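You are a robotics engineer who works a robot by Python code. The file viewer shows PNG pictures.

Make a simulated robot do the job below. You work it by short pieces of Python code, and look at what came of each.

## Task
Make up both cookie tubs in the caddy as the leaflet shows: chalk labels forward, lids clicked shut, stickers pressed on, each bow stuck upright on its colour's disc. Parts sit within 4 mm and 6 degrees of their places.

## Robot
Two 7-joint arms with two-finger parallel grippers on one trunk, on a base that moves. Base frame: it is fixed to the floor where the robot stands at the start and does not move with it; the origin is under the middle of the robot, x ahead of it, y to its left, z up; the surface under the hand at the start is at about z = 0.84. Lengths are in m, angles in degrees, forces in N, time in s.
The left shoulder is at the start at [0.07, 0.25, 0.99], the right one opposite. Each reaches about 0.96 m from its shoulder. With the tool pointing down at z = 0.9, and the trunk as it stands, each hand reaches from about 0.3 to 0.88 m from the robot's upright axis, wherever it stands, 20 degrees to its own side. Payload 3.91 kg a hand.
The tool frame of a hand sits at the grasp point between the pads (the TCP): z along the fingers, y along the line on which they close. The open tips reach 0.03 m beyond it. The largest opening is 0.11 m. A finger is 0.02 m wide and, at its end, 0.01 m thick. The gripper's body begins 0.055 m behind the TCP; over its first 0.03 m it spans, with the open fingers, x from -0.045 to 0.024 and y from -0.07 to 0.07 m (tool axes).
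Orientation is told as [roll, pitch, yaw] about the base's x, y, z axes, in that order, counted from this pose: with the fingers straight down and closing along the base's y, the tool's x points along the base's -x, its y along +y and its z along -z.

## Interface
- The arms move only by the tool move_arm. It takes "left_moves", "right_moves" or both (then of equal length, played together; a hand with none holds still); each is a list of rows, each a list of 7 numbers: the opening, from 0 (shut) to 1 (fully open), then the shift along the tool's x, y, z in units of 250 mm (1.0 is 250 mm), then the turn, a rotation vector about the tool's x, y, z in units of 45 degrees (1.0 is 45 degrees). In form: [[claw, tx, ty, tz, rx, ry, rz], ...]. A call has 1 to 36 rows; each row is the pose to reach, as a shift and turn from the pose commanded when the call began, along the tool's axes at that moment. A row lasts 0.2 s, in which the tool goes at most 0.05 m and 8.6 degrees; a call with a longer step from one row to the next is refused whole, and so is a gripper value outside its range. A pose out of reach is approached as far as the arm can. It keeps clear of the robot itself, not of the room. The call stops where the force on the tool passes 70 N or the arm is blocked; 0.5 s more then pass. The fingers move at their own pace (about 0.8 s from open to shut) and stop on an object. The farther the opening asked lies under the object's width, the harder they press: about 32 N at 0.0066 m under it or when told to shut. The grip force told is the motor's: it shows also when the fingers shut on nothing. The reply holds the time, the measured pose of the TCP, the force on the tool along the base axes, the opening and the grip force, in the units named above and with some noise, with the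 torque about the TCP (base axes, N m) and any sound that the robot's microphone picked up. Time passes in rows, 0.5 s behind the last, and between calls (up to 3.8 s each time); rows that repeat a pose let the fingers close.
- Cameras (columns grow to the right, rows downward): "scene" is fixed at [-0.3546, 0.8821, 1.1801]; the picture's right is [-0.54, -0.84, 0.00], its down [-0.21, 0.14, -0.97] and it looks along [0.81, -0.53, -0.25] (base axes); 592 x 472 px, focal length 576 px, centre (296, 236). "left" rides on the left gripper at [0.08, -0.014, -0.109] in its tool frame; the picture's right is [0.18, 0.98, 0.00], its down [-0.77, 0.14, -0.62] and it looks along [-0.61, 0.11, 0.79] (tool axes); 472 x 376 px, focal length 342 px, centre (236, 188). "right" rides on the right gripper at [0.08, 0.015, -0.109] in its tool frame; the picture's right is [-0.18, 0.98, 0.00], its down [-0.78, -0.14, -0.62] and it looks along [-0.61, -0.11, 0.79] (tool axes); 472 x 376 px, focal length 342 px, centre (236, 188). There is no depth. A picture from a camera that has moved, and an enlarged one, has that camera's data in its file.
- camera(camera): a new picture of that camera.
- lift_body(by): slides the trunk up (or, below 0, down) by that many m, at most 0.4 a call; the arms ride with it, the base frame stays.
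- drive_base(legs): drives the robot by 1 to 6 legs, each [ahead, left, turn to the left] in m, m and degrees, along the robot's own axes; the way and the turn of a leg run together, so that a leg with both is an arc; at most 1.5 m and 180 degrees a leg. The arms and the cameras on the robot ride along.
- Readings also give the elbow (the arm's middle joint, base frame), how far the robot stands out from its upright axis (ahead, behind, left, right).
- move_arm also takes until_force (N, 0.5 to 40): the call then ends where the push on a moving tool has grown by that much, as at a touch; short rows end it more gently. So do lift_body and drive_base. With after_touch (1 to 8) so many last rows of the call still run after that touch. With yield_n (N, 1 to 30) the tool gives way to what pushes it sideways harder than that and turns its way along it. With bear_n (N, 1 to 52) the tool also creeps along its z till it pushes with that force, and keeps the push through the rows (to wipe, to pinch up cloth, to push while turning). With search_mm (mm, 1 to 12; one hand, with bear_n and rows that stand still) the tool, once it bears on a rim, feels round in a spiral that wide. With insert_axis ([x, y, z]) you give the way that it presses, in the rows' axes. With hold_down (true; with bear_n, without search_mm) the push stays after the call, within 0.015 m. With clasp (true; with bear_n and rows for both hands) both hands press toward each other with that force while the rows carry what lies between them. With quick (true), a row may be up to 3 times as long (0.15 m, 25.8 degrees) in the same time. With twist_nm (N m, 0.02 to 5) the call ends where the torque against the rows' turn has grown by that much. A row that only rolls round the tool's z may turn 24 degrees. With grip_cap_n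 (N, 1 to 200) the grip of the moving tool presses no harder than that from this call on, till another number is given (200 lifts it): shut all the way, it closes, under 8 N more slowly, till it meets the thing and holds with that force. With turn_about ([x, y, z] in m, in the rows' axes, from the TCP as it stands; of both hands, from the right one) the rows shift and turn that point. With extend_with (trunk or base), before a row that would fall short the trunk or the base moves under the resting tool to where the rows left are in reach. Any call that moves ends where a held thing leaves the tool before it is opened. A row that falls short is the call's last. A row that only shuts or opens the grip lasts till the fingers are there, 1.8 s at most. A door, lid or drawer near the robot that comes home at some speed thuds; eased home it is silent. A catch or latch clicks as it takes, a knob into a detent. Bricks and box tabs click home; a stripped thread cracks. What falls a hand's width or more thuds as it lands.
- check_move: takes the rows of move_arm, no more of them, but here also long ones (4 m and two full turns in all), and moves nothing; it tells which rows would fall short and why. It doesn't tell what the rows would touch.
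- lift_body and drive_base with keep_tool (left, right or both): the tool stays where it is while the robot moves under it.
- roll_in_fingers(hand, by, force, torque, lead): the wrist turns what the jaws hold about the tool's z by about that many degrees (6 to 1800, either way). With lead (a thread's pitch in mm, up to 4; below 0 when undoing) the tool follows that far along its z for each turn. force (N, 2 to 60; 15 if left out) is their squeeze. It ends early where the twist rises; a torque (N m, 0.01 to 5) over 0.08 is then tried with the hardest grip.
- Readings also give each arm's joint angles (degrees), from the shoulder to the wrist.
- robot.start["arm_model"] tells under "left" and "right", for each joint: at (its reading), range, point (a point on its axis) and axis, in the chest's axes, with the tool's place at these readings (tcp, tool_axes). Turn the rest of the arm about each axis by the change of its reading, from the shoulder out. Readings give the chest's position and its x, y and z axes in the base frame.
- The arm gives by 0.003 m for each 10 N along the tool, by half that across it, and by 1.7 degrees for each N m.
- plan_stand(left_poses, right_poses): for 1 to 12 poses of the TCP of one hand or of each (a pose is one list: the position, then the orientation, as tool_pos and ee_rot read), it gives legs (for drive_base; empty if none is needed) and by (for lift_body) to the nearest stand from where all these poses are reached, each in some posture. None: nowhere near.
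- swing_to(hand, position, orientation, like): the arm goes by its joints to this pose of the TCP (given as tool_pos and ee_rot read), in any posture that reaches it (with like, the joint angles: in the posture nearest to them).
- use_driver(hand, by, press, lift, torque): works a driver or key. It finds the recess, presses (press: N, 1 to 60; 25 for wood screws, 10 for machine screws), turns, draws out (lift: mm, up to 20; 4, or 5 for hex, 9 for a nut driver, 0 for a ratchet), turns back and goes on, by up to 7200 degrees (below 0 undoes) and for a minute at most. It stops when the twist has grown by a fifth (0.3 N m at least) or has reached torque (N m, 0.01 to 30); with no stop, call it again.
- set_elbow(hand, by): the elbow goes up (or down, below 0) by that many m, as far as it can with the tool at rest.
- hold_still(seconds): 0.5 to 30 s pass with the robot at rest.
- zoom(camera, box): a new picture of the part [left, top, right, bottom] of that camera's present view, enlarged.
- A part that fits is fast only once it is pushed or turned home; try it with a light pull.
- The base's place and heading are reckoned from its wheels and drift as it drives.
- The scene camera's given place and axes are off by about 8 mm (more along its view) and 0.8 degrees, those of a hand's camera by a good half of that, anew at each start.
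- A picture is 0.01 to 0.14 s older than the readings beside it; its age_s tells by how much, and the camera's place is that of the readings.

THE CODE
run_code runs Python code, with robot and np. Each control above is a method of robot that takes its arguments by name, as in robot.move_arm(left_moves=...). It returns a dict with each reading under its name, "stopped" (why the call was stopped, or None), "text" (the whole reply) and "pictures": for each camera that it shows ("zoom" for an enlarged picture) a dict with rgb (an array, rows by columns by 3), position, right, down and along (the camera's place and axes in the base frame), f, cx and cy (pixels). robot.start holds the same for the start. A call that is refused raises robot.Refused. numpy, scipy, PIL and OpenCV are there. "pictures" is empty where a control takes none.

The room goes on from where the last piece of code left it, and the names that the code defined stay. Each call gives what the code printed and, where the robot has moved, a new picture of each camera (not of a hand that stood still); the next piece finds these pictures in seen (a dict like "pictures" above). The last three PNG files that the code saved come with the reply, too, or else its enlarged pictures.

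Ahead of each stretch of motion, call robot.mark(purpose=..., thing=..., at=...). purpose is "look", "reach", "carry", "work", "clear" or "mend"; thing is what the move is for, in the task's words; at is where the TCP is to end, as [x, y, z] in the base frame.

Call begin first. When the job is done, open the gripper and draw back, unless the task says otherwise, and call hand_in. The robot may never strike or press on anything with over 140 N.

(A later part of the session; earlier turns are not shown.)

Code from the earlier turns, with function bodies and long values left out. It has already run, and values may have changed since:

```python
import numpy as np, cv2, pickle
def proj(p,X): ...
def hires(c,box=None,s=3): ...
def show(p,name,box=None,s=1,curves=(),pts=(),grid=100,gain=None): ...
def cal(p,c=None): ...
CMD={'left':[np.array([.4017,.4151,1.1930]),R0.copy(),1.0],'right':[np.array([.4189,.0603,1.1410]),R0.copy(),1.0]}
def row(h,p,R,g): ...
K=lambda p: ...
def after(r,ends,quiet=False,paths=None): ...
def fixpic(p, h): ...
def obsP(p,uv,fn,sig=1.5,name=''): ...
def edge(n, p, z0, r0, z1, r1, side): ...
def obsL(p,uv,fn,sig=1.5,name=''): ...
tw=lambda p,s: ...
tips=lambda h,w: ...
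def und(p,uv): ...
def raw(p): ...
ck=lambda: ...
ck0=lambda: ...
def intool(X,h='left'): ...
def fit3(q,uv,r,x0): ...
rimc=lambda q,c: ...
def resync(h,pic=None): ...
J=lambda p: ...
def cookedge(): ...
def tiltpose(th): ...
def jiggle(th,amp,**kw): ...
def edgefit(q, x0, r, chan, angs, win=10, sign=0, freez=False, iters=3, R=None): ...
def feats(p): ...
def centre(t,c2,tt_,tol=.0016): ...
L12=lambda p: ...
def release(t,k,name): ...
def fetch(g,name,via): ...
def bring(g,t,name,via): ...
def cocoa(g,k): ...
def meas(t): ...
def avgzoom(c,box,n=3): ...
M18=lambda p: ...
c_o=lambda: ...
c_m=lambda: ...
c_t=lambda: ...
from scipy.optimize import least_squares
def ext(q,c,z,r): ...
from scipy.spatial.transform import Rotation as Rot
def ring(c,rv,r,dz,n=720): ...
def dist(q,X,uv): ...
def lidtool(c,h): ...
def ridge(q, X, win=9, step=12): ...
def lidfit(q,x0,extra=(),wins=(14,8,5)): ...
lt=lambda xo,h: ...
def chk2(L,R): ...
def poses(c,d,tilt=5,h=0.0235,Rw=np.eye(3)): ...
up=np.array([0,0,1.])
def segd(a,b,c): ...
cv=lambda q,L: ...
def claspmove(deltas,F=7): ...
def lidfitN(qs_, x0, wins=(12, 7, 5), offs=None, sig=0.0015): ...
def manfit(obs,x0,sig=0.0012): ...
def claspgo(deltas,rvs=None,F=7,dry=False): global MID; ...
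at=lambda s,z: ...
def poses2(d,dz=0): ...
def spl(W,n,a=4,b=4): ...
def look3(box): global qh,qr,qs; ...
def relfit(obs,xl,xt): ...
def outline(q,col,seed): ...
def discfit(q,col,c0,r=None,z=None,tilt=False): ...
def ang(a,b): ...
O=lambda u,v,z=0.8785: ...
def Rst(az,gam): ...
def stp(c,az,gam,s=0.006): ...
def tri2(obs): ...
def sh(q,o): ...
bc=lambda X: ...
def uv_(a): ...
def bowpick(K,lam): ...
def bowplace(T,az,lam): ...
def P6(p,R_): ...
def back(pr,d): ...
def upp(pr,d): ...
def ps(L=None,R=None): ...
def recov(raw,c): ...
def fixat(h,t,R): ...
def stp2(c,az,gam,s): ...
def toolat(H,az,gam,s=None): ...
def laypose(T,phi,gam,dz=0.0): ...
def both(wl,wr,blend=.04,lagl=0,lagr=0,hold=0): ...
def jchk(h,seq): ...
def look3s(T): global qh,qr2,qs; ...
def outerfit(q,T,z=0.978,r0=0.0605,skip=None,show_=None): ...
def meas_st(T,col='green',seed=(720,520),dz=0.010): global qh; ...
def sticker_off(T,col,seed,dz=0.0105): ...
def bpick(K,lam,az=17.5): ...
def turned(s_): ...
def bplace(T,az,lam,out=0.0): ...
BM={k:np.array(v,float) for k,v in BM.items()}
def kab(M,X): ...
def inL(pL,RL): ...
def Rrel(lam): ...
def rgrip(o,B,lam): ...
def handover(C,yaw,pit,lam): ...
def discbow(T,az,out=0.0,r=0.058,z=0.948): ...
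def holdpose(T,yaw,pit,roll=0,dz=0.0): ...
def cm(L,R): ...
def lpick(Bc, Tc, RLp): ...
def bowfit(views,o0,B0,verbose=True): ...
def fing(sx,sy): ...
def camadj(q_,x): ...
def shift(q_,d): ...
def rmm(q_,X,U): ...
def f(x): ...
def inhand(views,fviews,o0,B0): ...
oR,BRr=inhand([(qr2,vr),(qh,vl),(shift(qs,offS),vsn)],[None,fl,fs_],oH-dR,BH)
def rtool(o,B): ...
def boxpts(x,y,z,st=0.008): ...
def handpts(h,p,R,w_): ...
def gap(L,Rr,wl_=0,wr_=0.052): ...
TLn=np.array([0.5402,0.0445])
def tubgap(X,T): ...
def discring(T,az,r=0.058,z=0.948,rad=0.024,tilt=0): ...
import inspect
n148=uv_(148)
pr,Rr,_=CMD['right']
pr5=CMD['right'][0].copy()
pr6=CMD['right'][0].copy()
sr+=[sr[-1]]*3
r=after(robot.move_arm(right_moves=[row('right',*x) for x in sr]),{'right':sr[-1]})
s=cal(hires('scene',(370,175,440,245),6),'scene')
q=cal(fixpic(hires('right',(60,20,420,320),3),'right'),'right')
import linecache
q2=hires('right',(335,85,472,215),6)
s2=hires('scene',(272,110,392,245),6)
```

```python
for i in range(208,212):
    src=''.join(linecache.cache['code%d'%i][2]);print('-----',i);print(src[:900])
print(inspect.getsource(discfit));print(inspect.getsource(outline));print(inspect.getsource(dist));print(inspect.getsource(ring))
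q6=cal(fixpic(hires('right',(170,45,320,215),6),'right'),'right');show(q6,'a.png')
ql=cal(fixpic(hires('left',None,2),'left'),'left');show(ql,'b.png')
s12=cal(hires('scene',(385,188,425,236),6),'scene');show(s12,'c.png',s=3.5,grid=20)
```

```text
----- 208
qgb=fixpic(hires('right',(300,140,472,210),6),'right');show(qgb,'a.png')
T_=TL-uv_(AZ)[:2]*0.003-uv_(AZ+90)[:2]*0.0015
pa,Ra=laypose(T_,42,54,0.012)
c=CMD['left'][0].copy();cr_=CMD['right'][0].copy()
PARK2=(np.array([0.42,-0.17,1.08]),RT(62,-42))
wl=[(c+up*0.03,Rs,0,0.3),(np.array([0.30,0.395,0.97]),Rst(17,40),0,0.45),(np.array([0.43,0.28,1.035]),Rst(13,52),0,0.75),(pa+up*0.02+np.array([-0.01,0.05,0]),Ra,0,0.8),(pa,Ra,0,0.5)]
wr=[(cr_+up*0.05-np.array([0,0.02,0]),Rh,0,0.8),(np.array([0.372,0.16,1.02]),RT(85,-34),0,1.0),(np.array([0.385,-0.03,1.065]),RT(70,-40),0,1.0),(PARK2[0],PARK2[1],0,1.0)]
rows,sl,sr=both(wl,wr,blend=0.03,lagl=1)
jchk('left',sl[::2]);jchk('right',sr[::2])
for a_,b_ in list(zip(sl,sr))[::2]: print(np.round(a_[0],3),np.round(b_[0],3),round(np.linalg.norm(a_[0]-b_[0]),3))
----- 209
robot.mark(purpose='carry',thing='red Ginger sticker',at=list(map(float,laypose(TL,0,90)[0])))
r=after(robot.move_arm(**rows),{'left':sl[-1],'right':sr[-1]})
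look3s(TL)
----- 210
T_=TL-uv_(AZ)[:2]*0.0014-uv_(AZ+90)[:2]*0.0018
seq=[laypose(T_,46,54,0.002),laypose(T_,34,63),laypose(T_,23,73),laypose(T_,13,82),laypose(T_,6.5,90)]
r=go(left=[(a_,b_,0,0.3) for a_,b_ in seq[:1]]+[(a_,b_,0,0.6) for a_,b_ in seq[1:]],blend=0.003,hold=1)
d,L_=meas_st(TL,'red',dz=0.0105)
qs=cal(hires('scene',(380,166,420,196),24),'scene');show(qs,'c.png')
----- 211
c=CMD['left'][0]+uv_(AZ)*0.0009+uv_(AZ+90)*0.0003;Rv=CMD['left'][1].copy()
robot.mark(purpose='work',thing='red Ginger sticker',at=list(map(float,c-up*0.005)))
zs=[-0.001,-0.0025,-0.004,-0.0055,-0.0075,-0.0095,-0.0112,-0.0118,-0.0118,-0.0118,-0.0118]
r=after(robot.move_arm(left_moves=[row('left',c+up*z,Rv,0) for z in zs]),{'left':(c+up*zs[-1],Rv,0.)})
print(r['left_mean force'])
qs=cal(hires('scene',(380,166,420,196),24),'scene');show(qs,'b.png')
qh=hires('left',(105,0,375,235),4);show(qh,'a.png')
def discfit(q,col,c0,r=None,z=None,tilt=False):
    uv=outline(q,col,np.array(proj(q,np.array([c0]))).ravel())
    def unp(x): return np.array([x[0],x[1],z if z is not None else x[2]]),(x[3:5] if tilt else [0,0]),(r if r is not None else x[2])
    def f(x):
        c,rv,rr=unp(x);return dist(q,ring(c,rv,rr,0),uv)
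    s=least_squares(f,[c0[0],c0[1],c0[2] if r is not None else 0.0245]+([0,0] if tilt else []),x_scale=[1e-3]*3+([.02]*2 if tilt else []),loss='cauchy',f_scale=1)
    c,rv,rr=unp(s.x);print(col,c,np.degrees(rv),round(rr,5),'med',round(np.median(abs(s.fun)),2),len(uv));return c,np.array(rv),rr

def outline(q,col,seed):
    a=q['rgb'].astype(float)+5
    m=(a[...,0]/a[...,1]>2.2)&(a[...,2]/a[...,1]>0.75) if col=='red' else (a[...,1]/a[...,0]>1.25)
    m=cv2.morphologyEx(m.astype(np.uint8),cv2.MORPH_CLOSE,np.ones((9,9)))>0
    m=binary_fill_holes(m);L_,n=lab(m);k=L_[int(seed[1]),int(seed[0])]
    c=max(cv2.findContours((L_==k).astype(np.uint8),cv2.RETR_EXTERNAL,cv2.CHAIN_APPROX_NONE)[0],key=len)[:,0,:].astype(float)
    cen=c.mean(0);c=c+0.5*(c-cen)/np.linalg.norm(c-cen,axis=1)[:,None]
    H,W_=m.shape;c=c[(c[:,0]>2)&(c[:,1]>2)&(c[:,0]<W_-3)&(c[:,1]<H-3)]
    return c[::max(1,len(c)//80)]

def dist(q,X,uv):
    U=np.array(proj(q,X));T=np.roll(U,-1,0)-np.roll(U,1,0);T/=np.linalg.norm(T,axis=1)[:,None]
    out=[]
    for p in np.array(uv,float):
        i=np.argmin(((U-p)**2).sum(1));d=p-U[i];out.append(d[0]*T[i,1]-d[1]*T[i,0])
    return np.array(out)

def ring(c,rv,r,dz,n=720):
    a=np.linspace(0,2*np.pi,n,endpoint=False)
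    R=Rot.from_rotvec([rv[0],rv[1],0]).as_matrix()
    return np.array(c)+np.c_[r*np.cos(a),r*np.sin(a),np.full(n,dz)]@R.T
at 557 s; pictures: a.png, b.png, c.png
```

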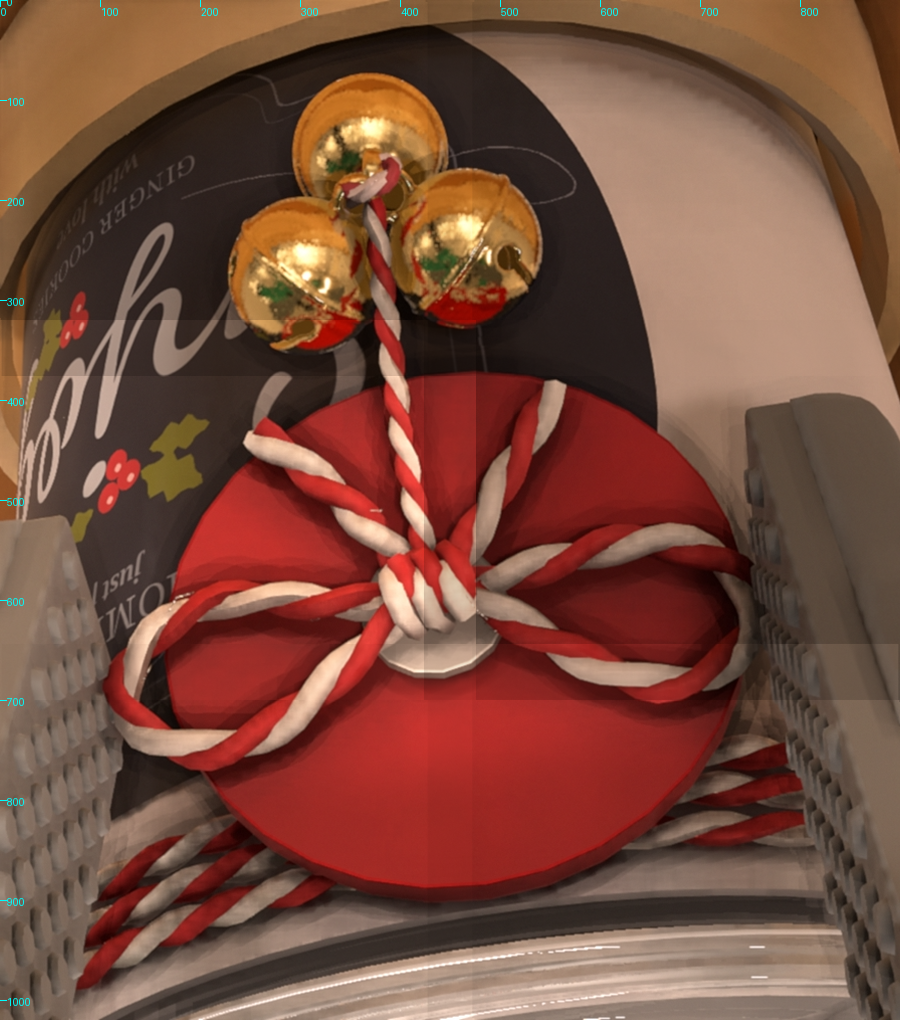

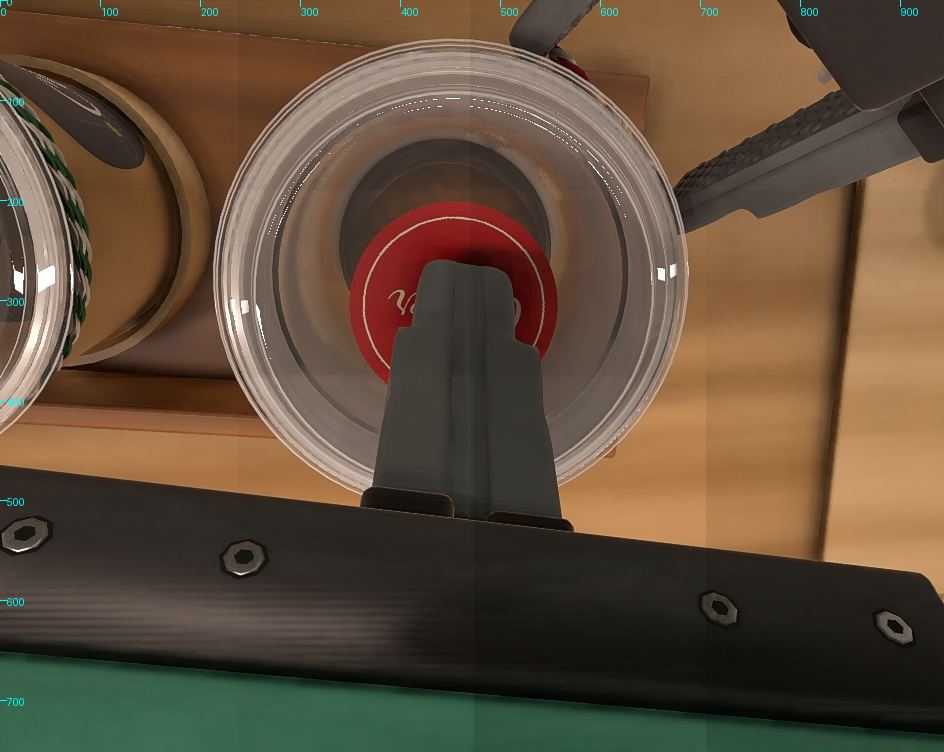

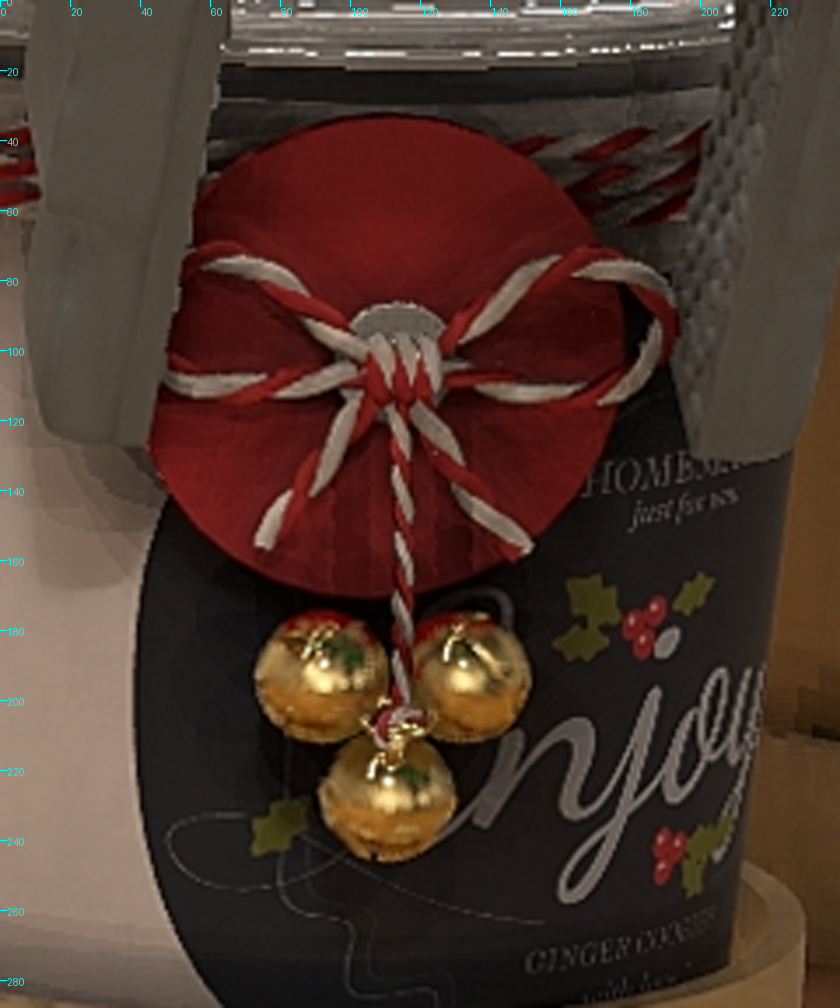

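```python
from scipy.ndimage import map_coordinates,gaussian_filter
def circ3(o,B,rad,n=720):
    th=np.linspace(0,2*np.pi,n,endpoint=False);return o+rad*(np.cos(th)[:,None]*B[:,0]+np.sin(th)[:,None]*B[:,1])
def refine(q_,pts,cen,w=7,ch=None):
    im=q_['rgb'].astype(float);f_=gaussian_filter(im[...,0]-im[...,1],1.0);out=[]
    for p_ in np.array(pts,float):
        n_=(p_-cen)/np.linalg.norm(p_-cen);t_=np.arange(-w,w+.01,.25);X=p_+t_[:,None]*n_
        v=map_coordinates(f_,[X[:,1]-.5,X[:,0]-.5],order=1);g_=np.gradient(v);out.append(X[np.argmin(g_)])
    return np.array(out)
dp=refine(q6,[(470,372),(440,373),(360,391),(330,403),(500,373),(600,398),(630,413),(657,432),(700,477),(715,498),(230,478),(212,503),(200,522),(180,566),(167,650),(172,695),(235,820),(265,843),(300,862),(340,877),(380,885),(440,888),(480,886),(520,879),(560,865),(600,845),(635,822),(670,793),(700,757),(720,725)],np.array([455,630.]),w=5)
od,Bd=discbow(TLn,148)
def fitdisc(q_,dp,od,Bd,rad=0.024):
    def unp(x): return od+x[:3],Bd@Rot.from_rotvec([x[3],x[4],0]).as_matrix()
    s_=least_squares(lambda x:dist(q_,circ3(*unp(x),rad),dp),np.zeros(5),x_scale=[1e-3]*3+[.02]*2,loss='soft_l1',f_scale=.7)
    print(np.round(s_.fun,1),np.round(s_.x[:3]*1e3,1),np.degrees(s_.x[3:]));return unp(s_.x)
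od1,Bd1=fitdisc(q6,dp,od,Bd)
ob={'A':(306,274),'C':(463,247),'B':(370,149)}
print({k:np.round(v*1e3,1) for k,v in BM.items()})
pR,RR=CMD['right'][0],CMD['right'][1];o=pR+RR@oR;B=RR@BRr
print({k:np.round(proj(q6,np.array([o+B@BM[k]]))[0]) for k in BM})
print('bow rel disc',np.round(Bd1.T@(o-od1)*1e3,1),Rot.from_matrix(Bd1.T@B).as_rotvec(degrees=True))
show(q6,'a.png',curves=[proj(q6,circ3(od1,Bd1,0.024,200)),proj(q6,circ3(o,B,0.005,60))],pts=list(dp)+list(proj(q6,np.array([o+B@BM[k] for k in BM]))))
```

```text
[-0.6  0.8  0.1  0.4 -0.5 -0.2 -1.1  0.7  0.1  0.8 -0.6  0.2 -0.2 -0.5  7.7  0.6 -5.3 -1.5 -0.4  0.6  0.5  0.9 -0.3  0.3  0.2 -0.7  0.2  0.3 -0.3
 -1. ] [ 4.  -0.3 -2.2] [-0.6456  0.0485]
{'pad': array([0., 0., 0.]), 'A': array([-29.8,   6.7,   7.3]), 'C': array([-29.8,  -6.6,   7.3]), 'B': array([-41.8,   0.1,   7.3]), 'eL': array([ 3.6, 26.4,  4. ]), 'eR': array([  3.6, -26.4,   4. ]), 'tL': array([-18.3,  12.4,   2. ]), 'tR': array([-18.3, -12.6,   2.5])}
{'pad': array([434., 615.]), 'A': array([463., 250.]), 'C': array([306., 278.]), 'B': array([371., 153.]), 'eL': array([769., 573.]), 'eR': array([106., 683.]), 'tL': array([554., 388.]), 'tR': array([259., 437.])}
bow rel disc [ 0.7 -1.3  1.8] [ 0.9336  0.0411 -0.3721]
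at 557 s; pictures: a.png
```

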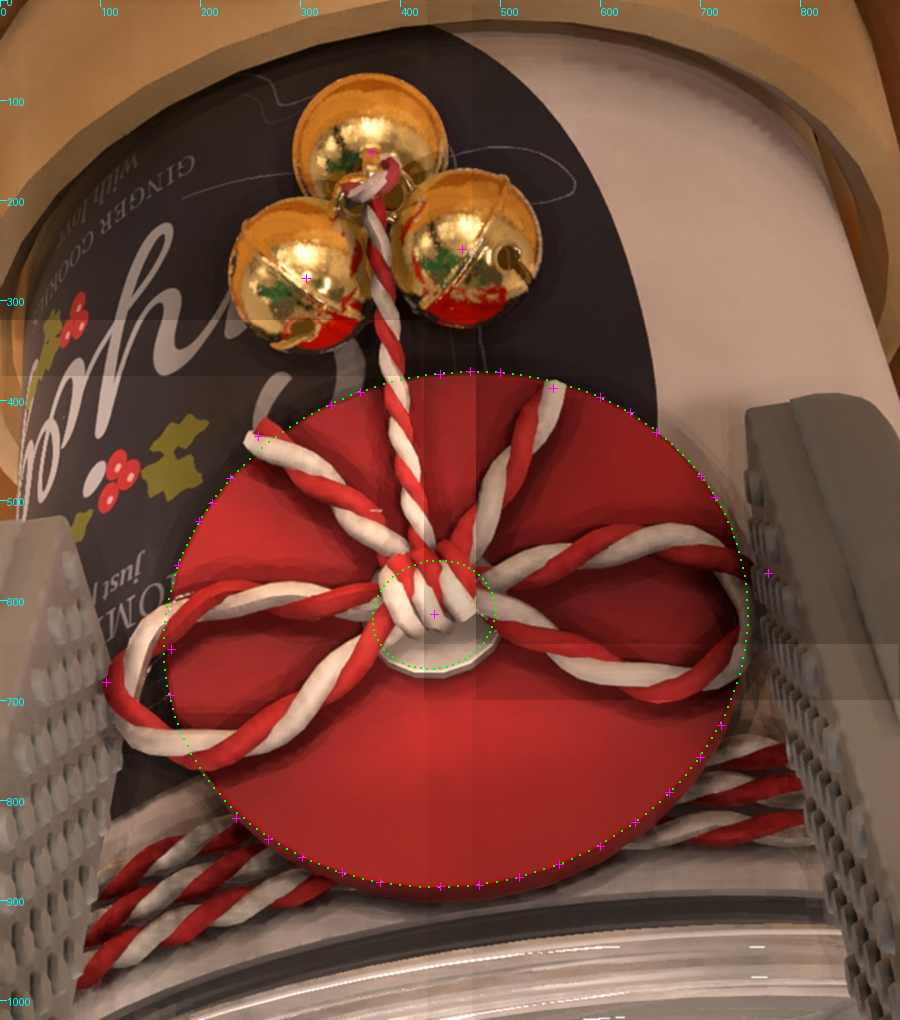

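```python
pr7=CMD['right'][0].copy()
sr=[(pr7+n148*d,Rr,0.41) for d in (0.0006,0.0012,0.002,0.003,0.005,0.009,0.014,0.019,0.024,0.029,0.034,0.038,0.040)]
jchk('right',sr[::3])
robot.mark(purpose='work',thing='red bow',at=list(map(float,sr[-1][0])))
r=after(robot.move_arm(right_moves=[row('right',*x) for x in sr],until_force=2.5),{'right':sr[-1]},paths={'right':[tuple(CMD['right'])]+sr})
print(r['left_force'])
q=cal(fixpic(hires('right',(60,20,420,320),3),'right'),'right')
show(q,'a.png')
```

```text
right [(90, np.float64(0.0), 9), (90, np.float64(0.0), 9), (90, np.float64(0.0), 11), (91, np.float64(0.0), 14), (91, np.float64(0.0), 13)]
right pos [0.4417 0.1032 0.9725] rot [1.3, -29.1, -32.3] err mm [-1.1 -1.5  1.4] [-0.3 -0.3  0.1] F [-0.2, 0.3, -0.2] T [0.04, -0.02, -0.02] open 0.0518 grip 24.8 q [19.6, -8.1, -62.3, 91.9, -16.4, -108.2, 88.5]
clock: 559.7 | right joints allow a turn about the tool's z of: [0.0, -320.0] | stopped: None
[0.8, -1.0, 30.4]
at 560 s; pictures: scene, right, a.png
```

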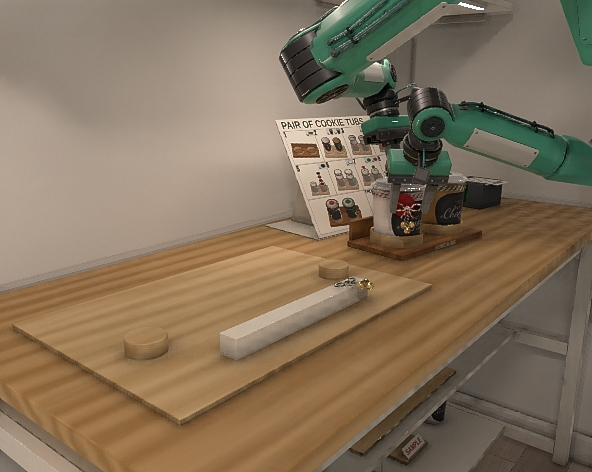

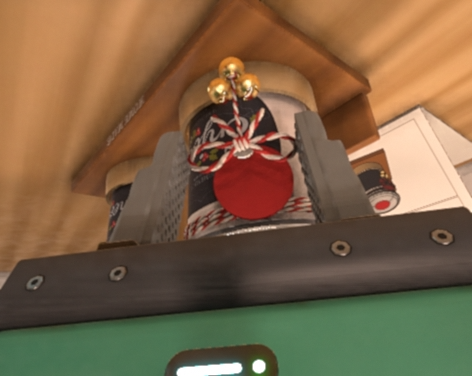

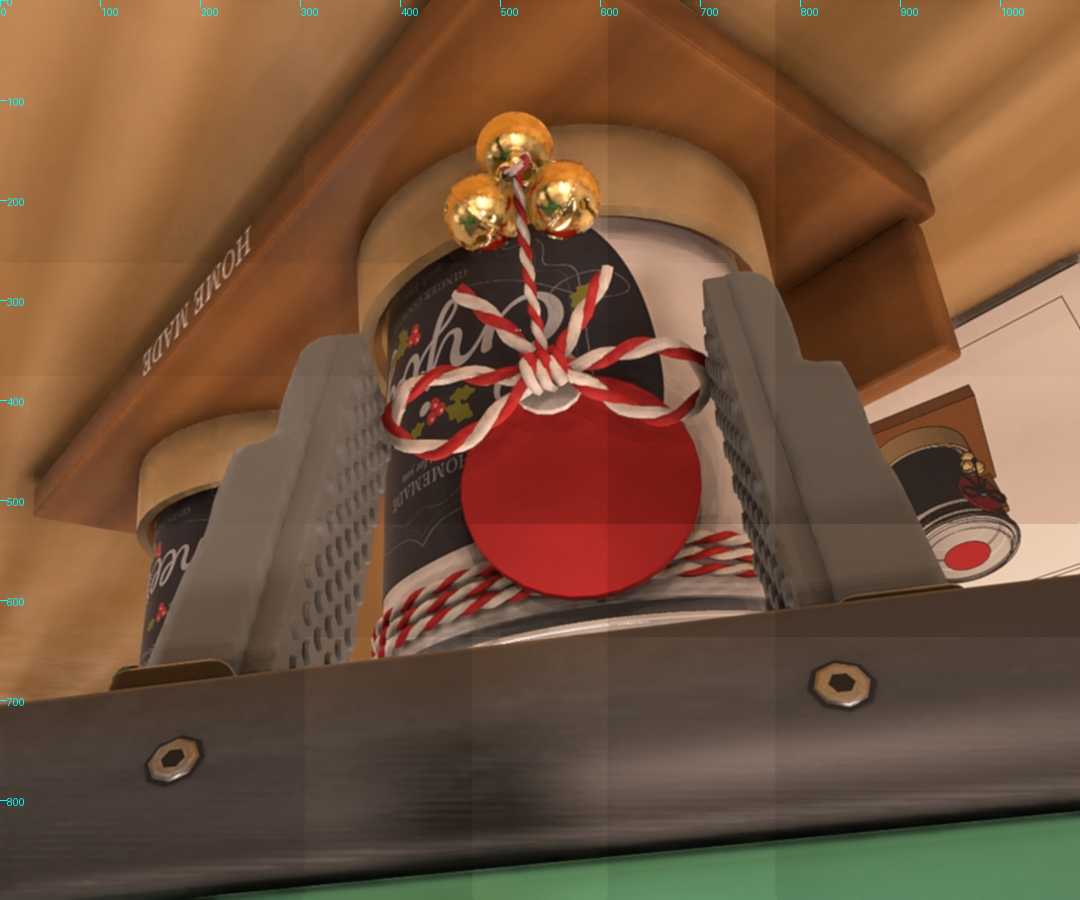

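```python
cc=Bd[:,1]*0.0008-up*0.0003
base=pr6+cc
ds=[0.036,0.028,0.018,0.010,0.005,0.002,0.0005,-0.001,-0.002,-0.003]+[-0.003]*8
sr=[(base+n148*d,Rr,0.41) for d in ds]
robot.mark(purpose='work',thing='red bow',at=list(map(float,sr[-1][0])))
r=after(robot.move_arm(right_moves=[row('right',*x) for x in sr]),{'right':sr[-1]})
print(r.get('left_mean force'),r['right_mean force'],np.array(r['right_mean force'])@n148)
def relmeas(h='right',name='a.png'):
    q_=cal(fixpic(hires(h,(170,45,320,215),6),h),h);show(q_,name);return q_
q6b=relmeas()
s12b=cal(hires('scene',(385,188,425,236),6),'scene');show(s12b,'c.png',s=3.5,grid=20)
```

```text
right pos [0.4778 0.0842 0.972 ] rot [1.4, -28.8, -32.3] err mm [-3.1  2.3  1.2] [-0.1 -0.   0.1] F [-5.0, 2.2, 2.3] T [0.01, 0.1, -0.09] open 0.0518 grip 24.6 q [22.3, -6.3, -59.3, 90.6, -13.5, -106.1, 86.4]
clock: 563.4 | right joints allow a turn about the tool's z of: [10.0, -320.0] | stopped: None
[1.08, -0.16, 30.15] [-5.67, 1.58, 3.15] 5.645705142695399
at 563 s; pictures: scene, right, a.png, c.png
```

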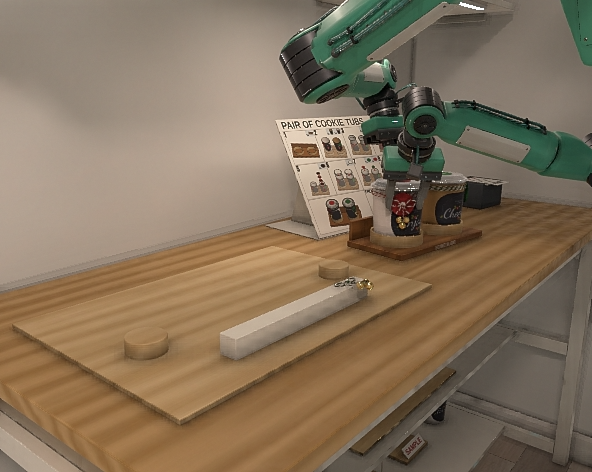

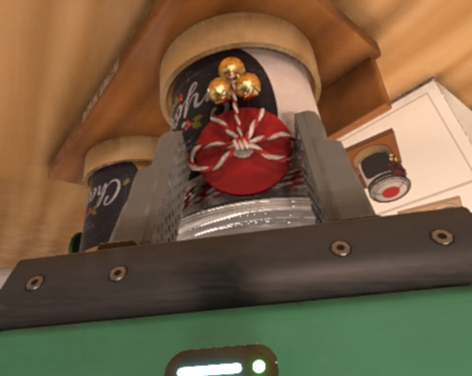

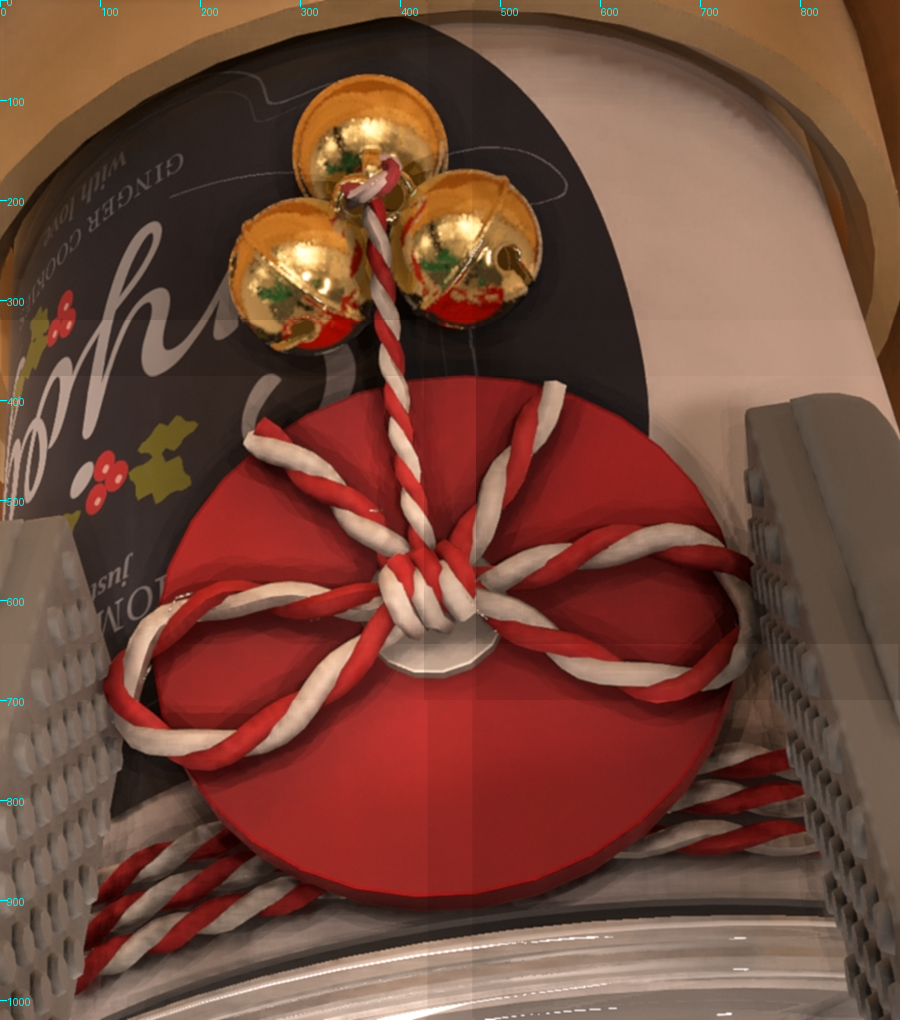

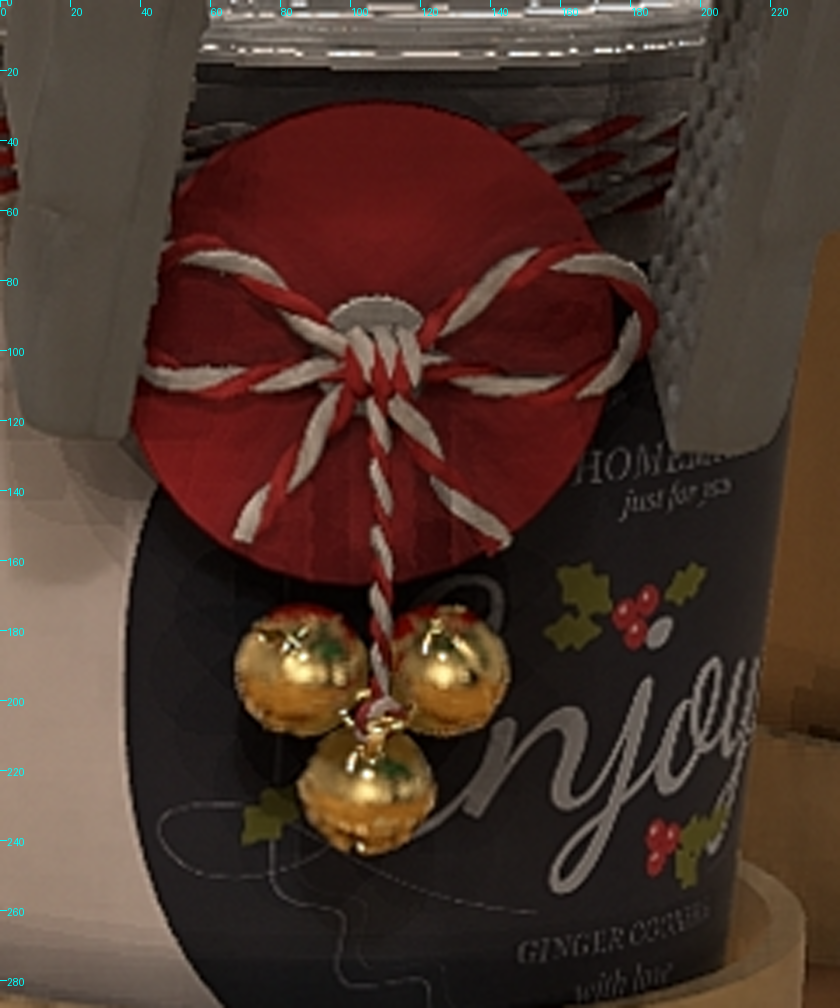

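```python
pr8=CMD['right'][0].copy()
sr=[(pr8+n148*d,Rr,0.41) for d in (0.0012,0.0024,0.0036,0.0046,0.0055)]
sr+=[sr[-1]]*3
r=after(robot.move_arm(right_moves=[row('right',*x) for x in sr]),{'right':sr[-1]})
print(r.get('left_mean force'),r['right_mean force'],np.array(r['right_mean force'])@n148)
CMD['right'][0]=sr[-1][0].copy()
q6c=relmeas()
s12c=cal(hires('scene',(385,188,425,236),6),'scene');show(s12c,'c.png',s=3.5,grid=20)
```

```text
right pos [0.4793 0.0849 0.9711] rot [1.3, -29.1, -32.4] err mm [3.1 0.1 0.3] [-0.3 -0.3 -0. ] F [-0.6, -0.6, 0.3] T [0.04, 0.01, 0.01] open 0.0518 grip 24.4 q [22.1, -6.3, -59.5, 90.7, -13.9, -106.0, 86.6]
clock: 565.1 | right joints allow a turn about the tool's z of: [10.0, -320.0] | stopped: None
[0.1, 0.39, 31.09] [-0.37, -0.33, 0.15] 0.13890443838091998
at 565 s; pictures: scene, a.png, c.png
```

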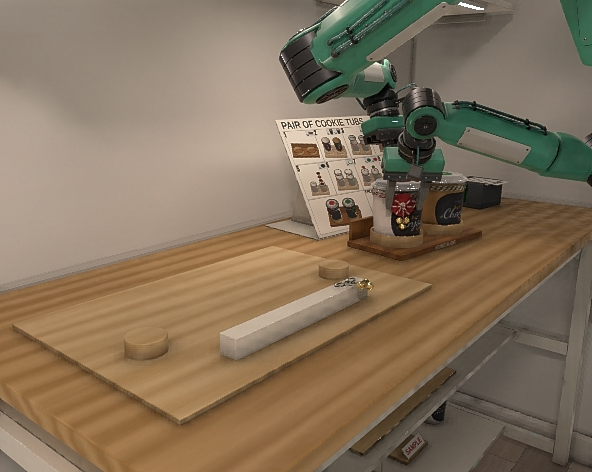

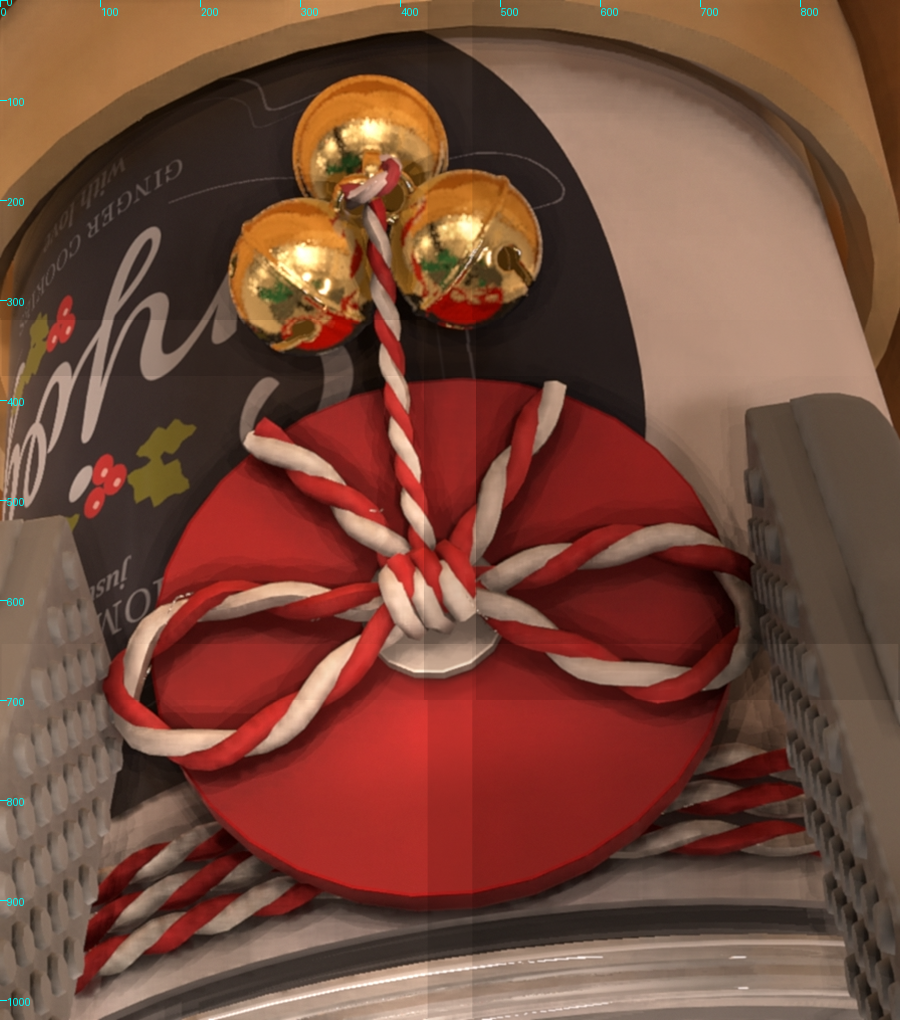

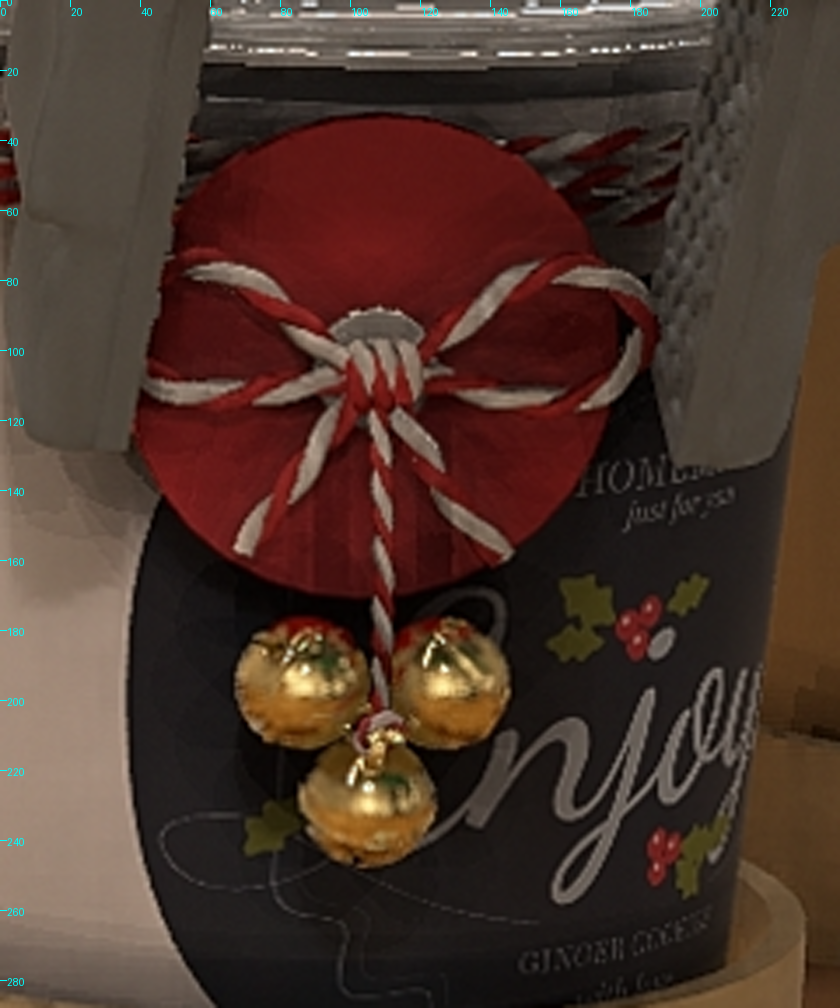

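```python
pr9=CMD['right'][0].copy()
sr=[(pr9+n148*d,Rr,0.41) for d in (0.0007,0.0014,0.002)]
sr+=[sr[-1]]*3
r=after(robot.move_arm(right_moves=[row('right',*x) for x in sr]),{'right':sr[-1]})
print(r.get('left_mean force'),r['right_mean force'],np.array(r['right_mean force'])@n148)
CMD['right'][0]=sr[-1][0].copy()
q6d=relmeas()
s12d=cal(hires('scene',(385,188,425,236),6),'scene');show(s12d,'c.png',s=3.5,grid=20)
```

```text
right pos [0.475  0.0849 0.9703] rot [1.3, -29.1, -32.4] err mm [ 0.5 -1.  -0.5] [-0.3 -0.3 -0. ] F [-0.5, 0.1, 0.2] T [0.0, 0.01, -0.03] open 0.0518 grip 25.3 q [22.0, -6.4, -59.7, 90.8, -14.1, -106.3, 86.7]
clock: 566.4 | right joints allow a turn about the tool's z of: [10.0, -320.0] | stopped: None
[0.41, 0.22, 30.61] [-0.04, 0.04, 0.55] 0.055118694415585236
at 566 s; pictures: scene, a.png, c.png
```

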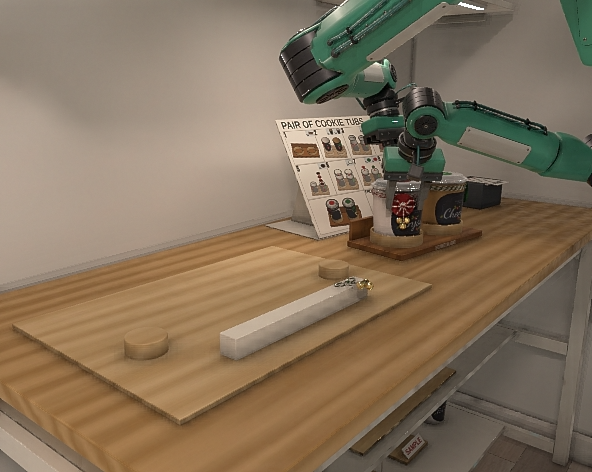

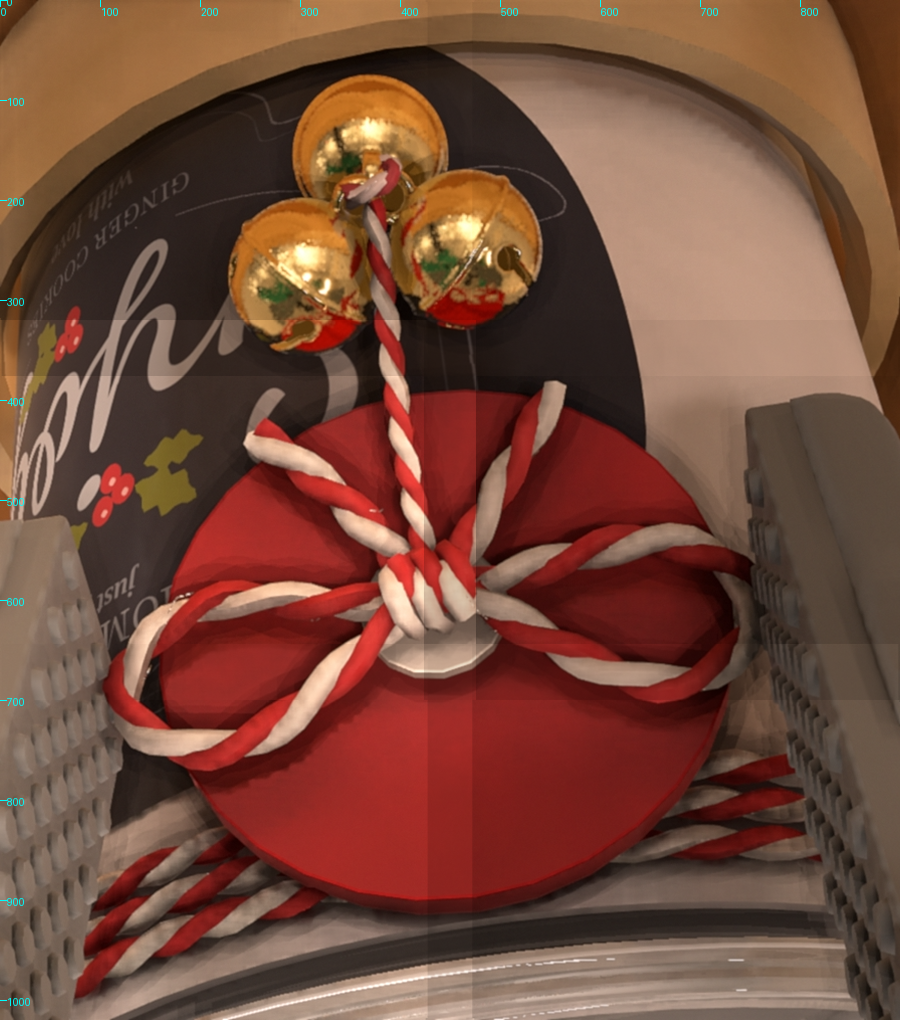

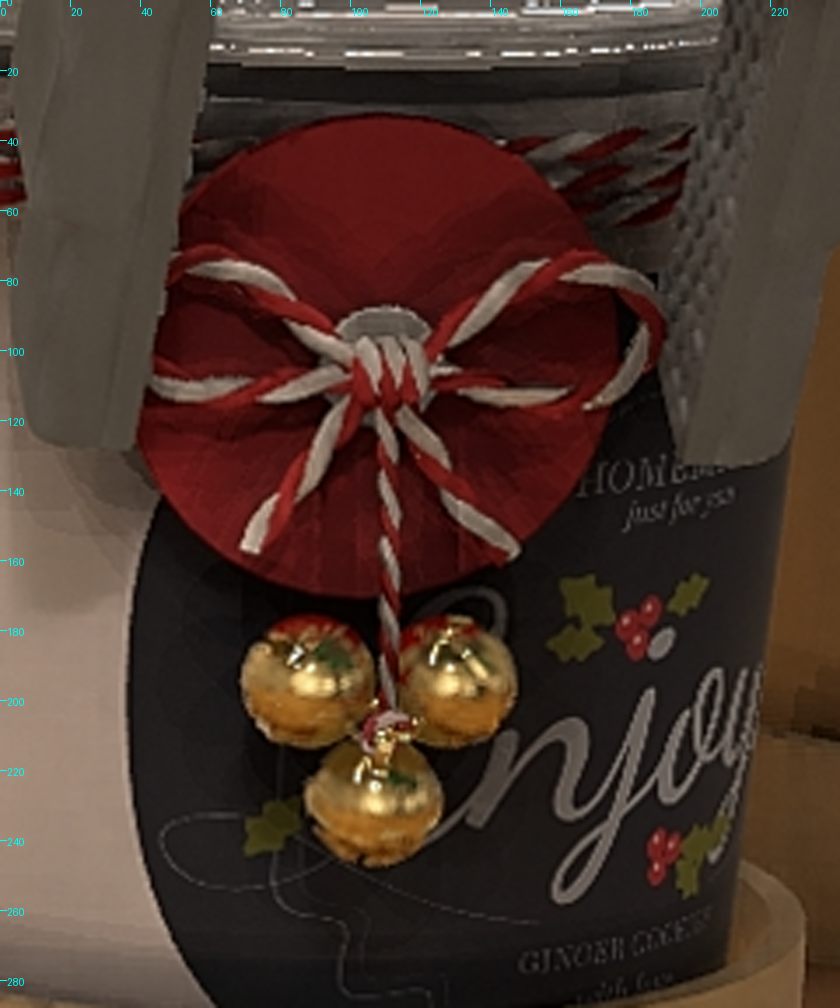

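```python
ds=[0.0055,0.0035,0.0015,0,-0.0015,-0.003,-0.0045,-0.006,-0.0072]+[-0.0072]*10
sr=[(pr8+n148*d+up*np.interp(-d,[-0.003,0.0072],[0,0.0012]),Rr,0.41) for d in ds]
robot.mark(purpose='work',thing='red bow',at=list(map(float,sr[-1][0])))
r=after(robot.move_arm(right_moves=[row('right',*x) for x in sr]),{'right':sr[-1]})
print(r.get('left_mean force'),r['right_mean force'],np.array(r['right_mean force'])@n148)
q6e=relmeas()
s12e=cal(hires('scene',(385,188,425,236),6),'scene');show(s12e,'c.png',s=3.5,grid=20)
```

```text
right pos [0.4797 0.0827 0.972 ] rot [1.4, -28.0, -32.1] err mm [-7.3  4.6  0. ] [0.4 0.6 0.3] F [-16.0, 8.5, -0.6] T [0.24, 0.31, 0.03] open 0.0518 grip 24.1 q [22.3, -6.1, -58.4, 90.8, -12.8, -105.7, 85.6]
clock: 570.3 | right joints allow a turn about the tool's z of: [20.0, -320.0] | stopped: None
[4.41, -2.93, 28.64] [-16.47, 8.66, -0.05] 18.55645297195589
at 570 s; pictures: scene, right, a.png, c.png
```

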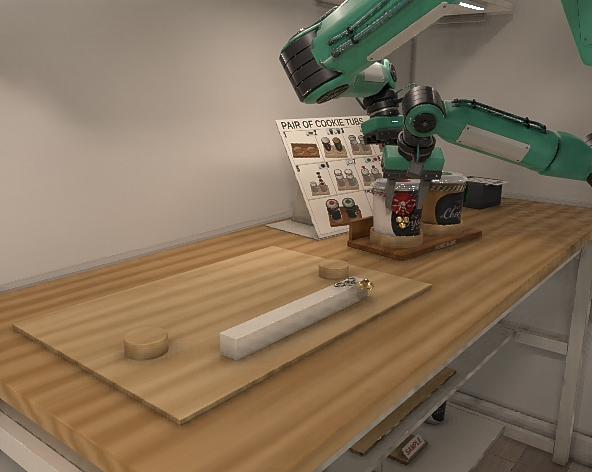

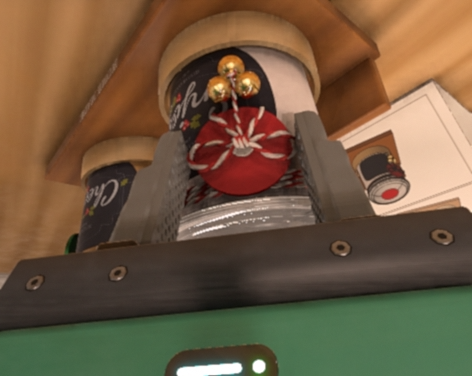

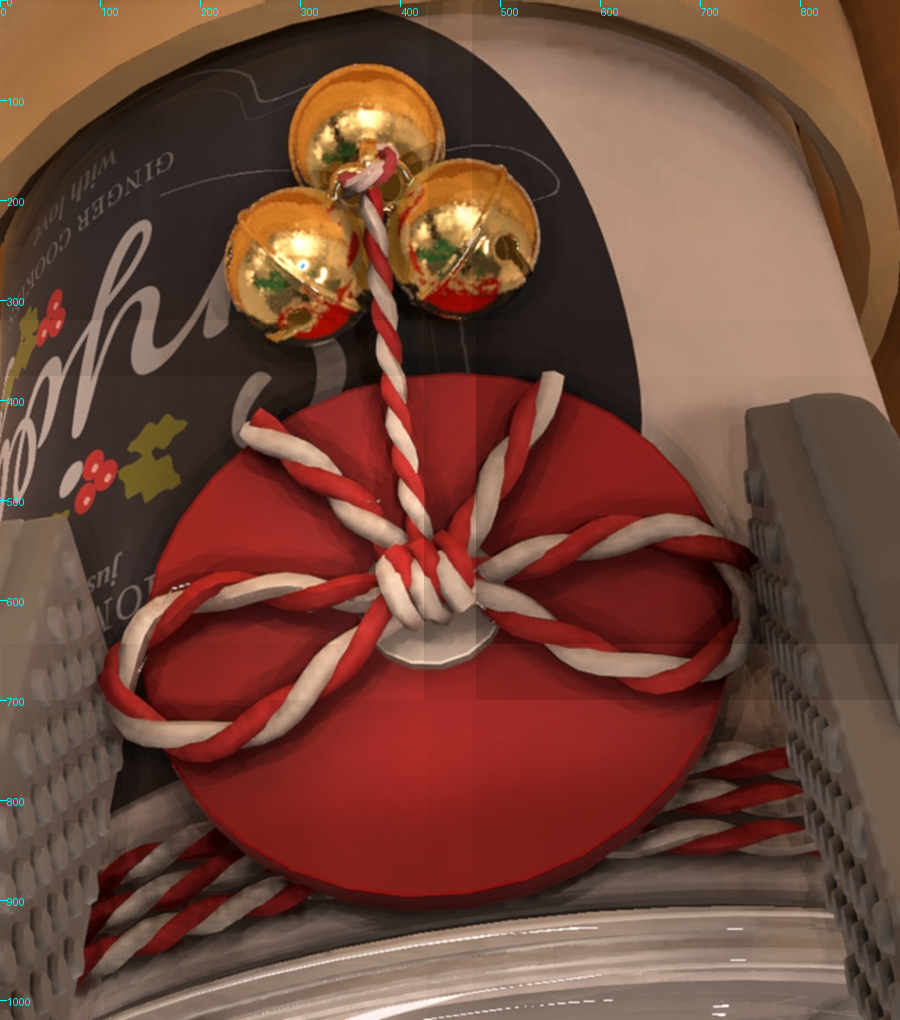

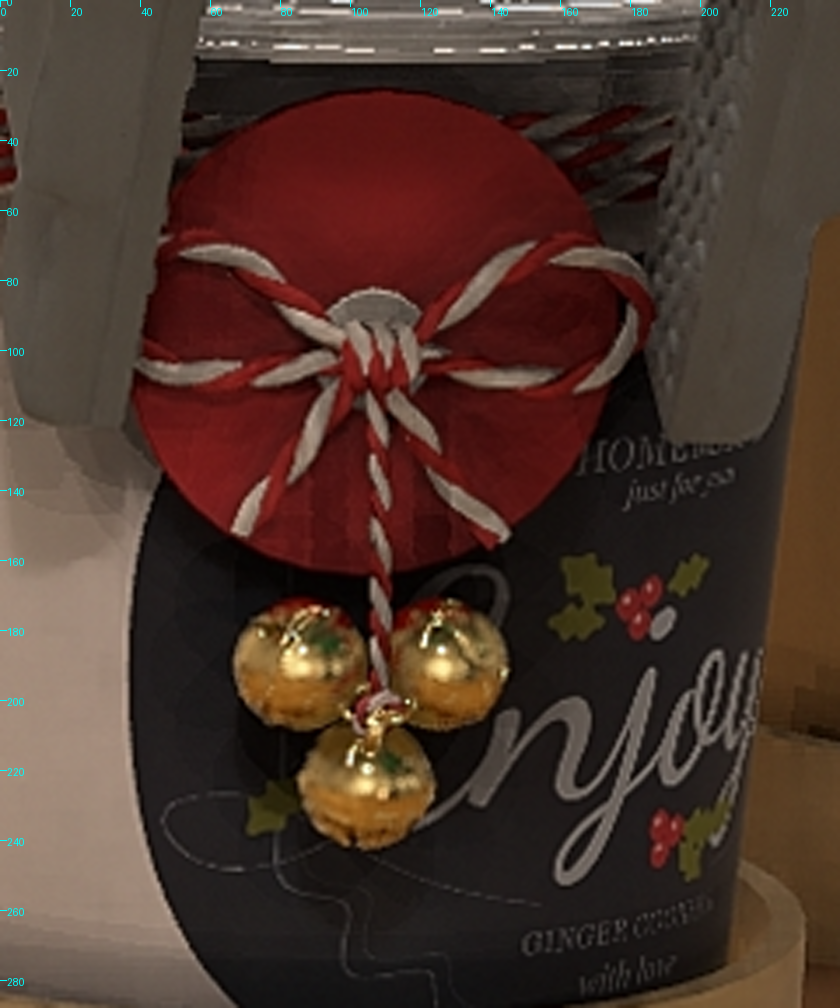

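```python
pr10=CMD['right'][0].copy()
sr=[(pr10+n148*d-up*0.0012*min(1,d/0.0105),Rr,0.41) for d in (0.003,0.006,0.0085,0.0105,0.0118,0.0127)]
sr+=[sr[-1]]*3
r=after(robot.move_arm(right_moves=[row('right',*x) for x in sr]),{'right':sr[-1]})
print(r.get('left_mean force'),r['right_mean force'],np.array(r['right_mean force'])@n148)
CMD['right'][0]=sr[-1][0].copy()
q6f=relmeas()
s12f=cal(hires('scene',(385,188,425,236),6),'scene');show(s12f,'c.png',s=3.5,grid=20)
```

```text
right pos [0.4761 0.0861 0.971 ] rot [1.3, -29.1, -32.5] err mm [-0.1  1.3  0.2] [-0.3 -0.2 -0.1] F [-0.4, -0.2, -0.3] T [0.03, -0.02, 0.02] open 0.0518 grip 24.6 q [21.8, -6.5, -59.4, 90.6, -14.3, -105.9, 86.4]
clock: 572.2 | right joints allow a turn about the tool's z of: [10.0, -320.0] | stopped: None
[-0.12, 0.19, 31.12] [0.35, 0.24, -0.11] -0.16963621023877992
at 572 s; pictures: scene, right, a.png, c.png
```

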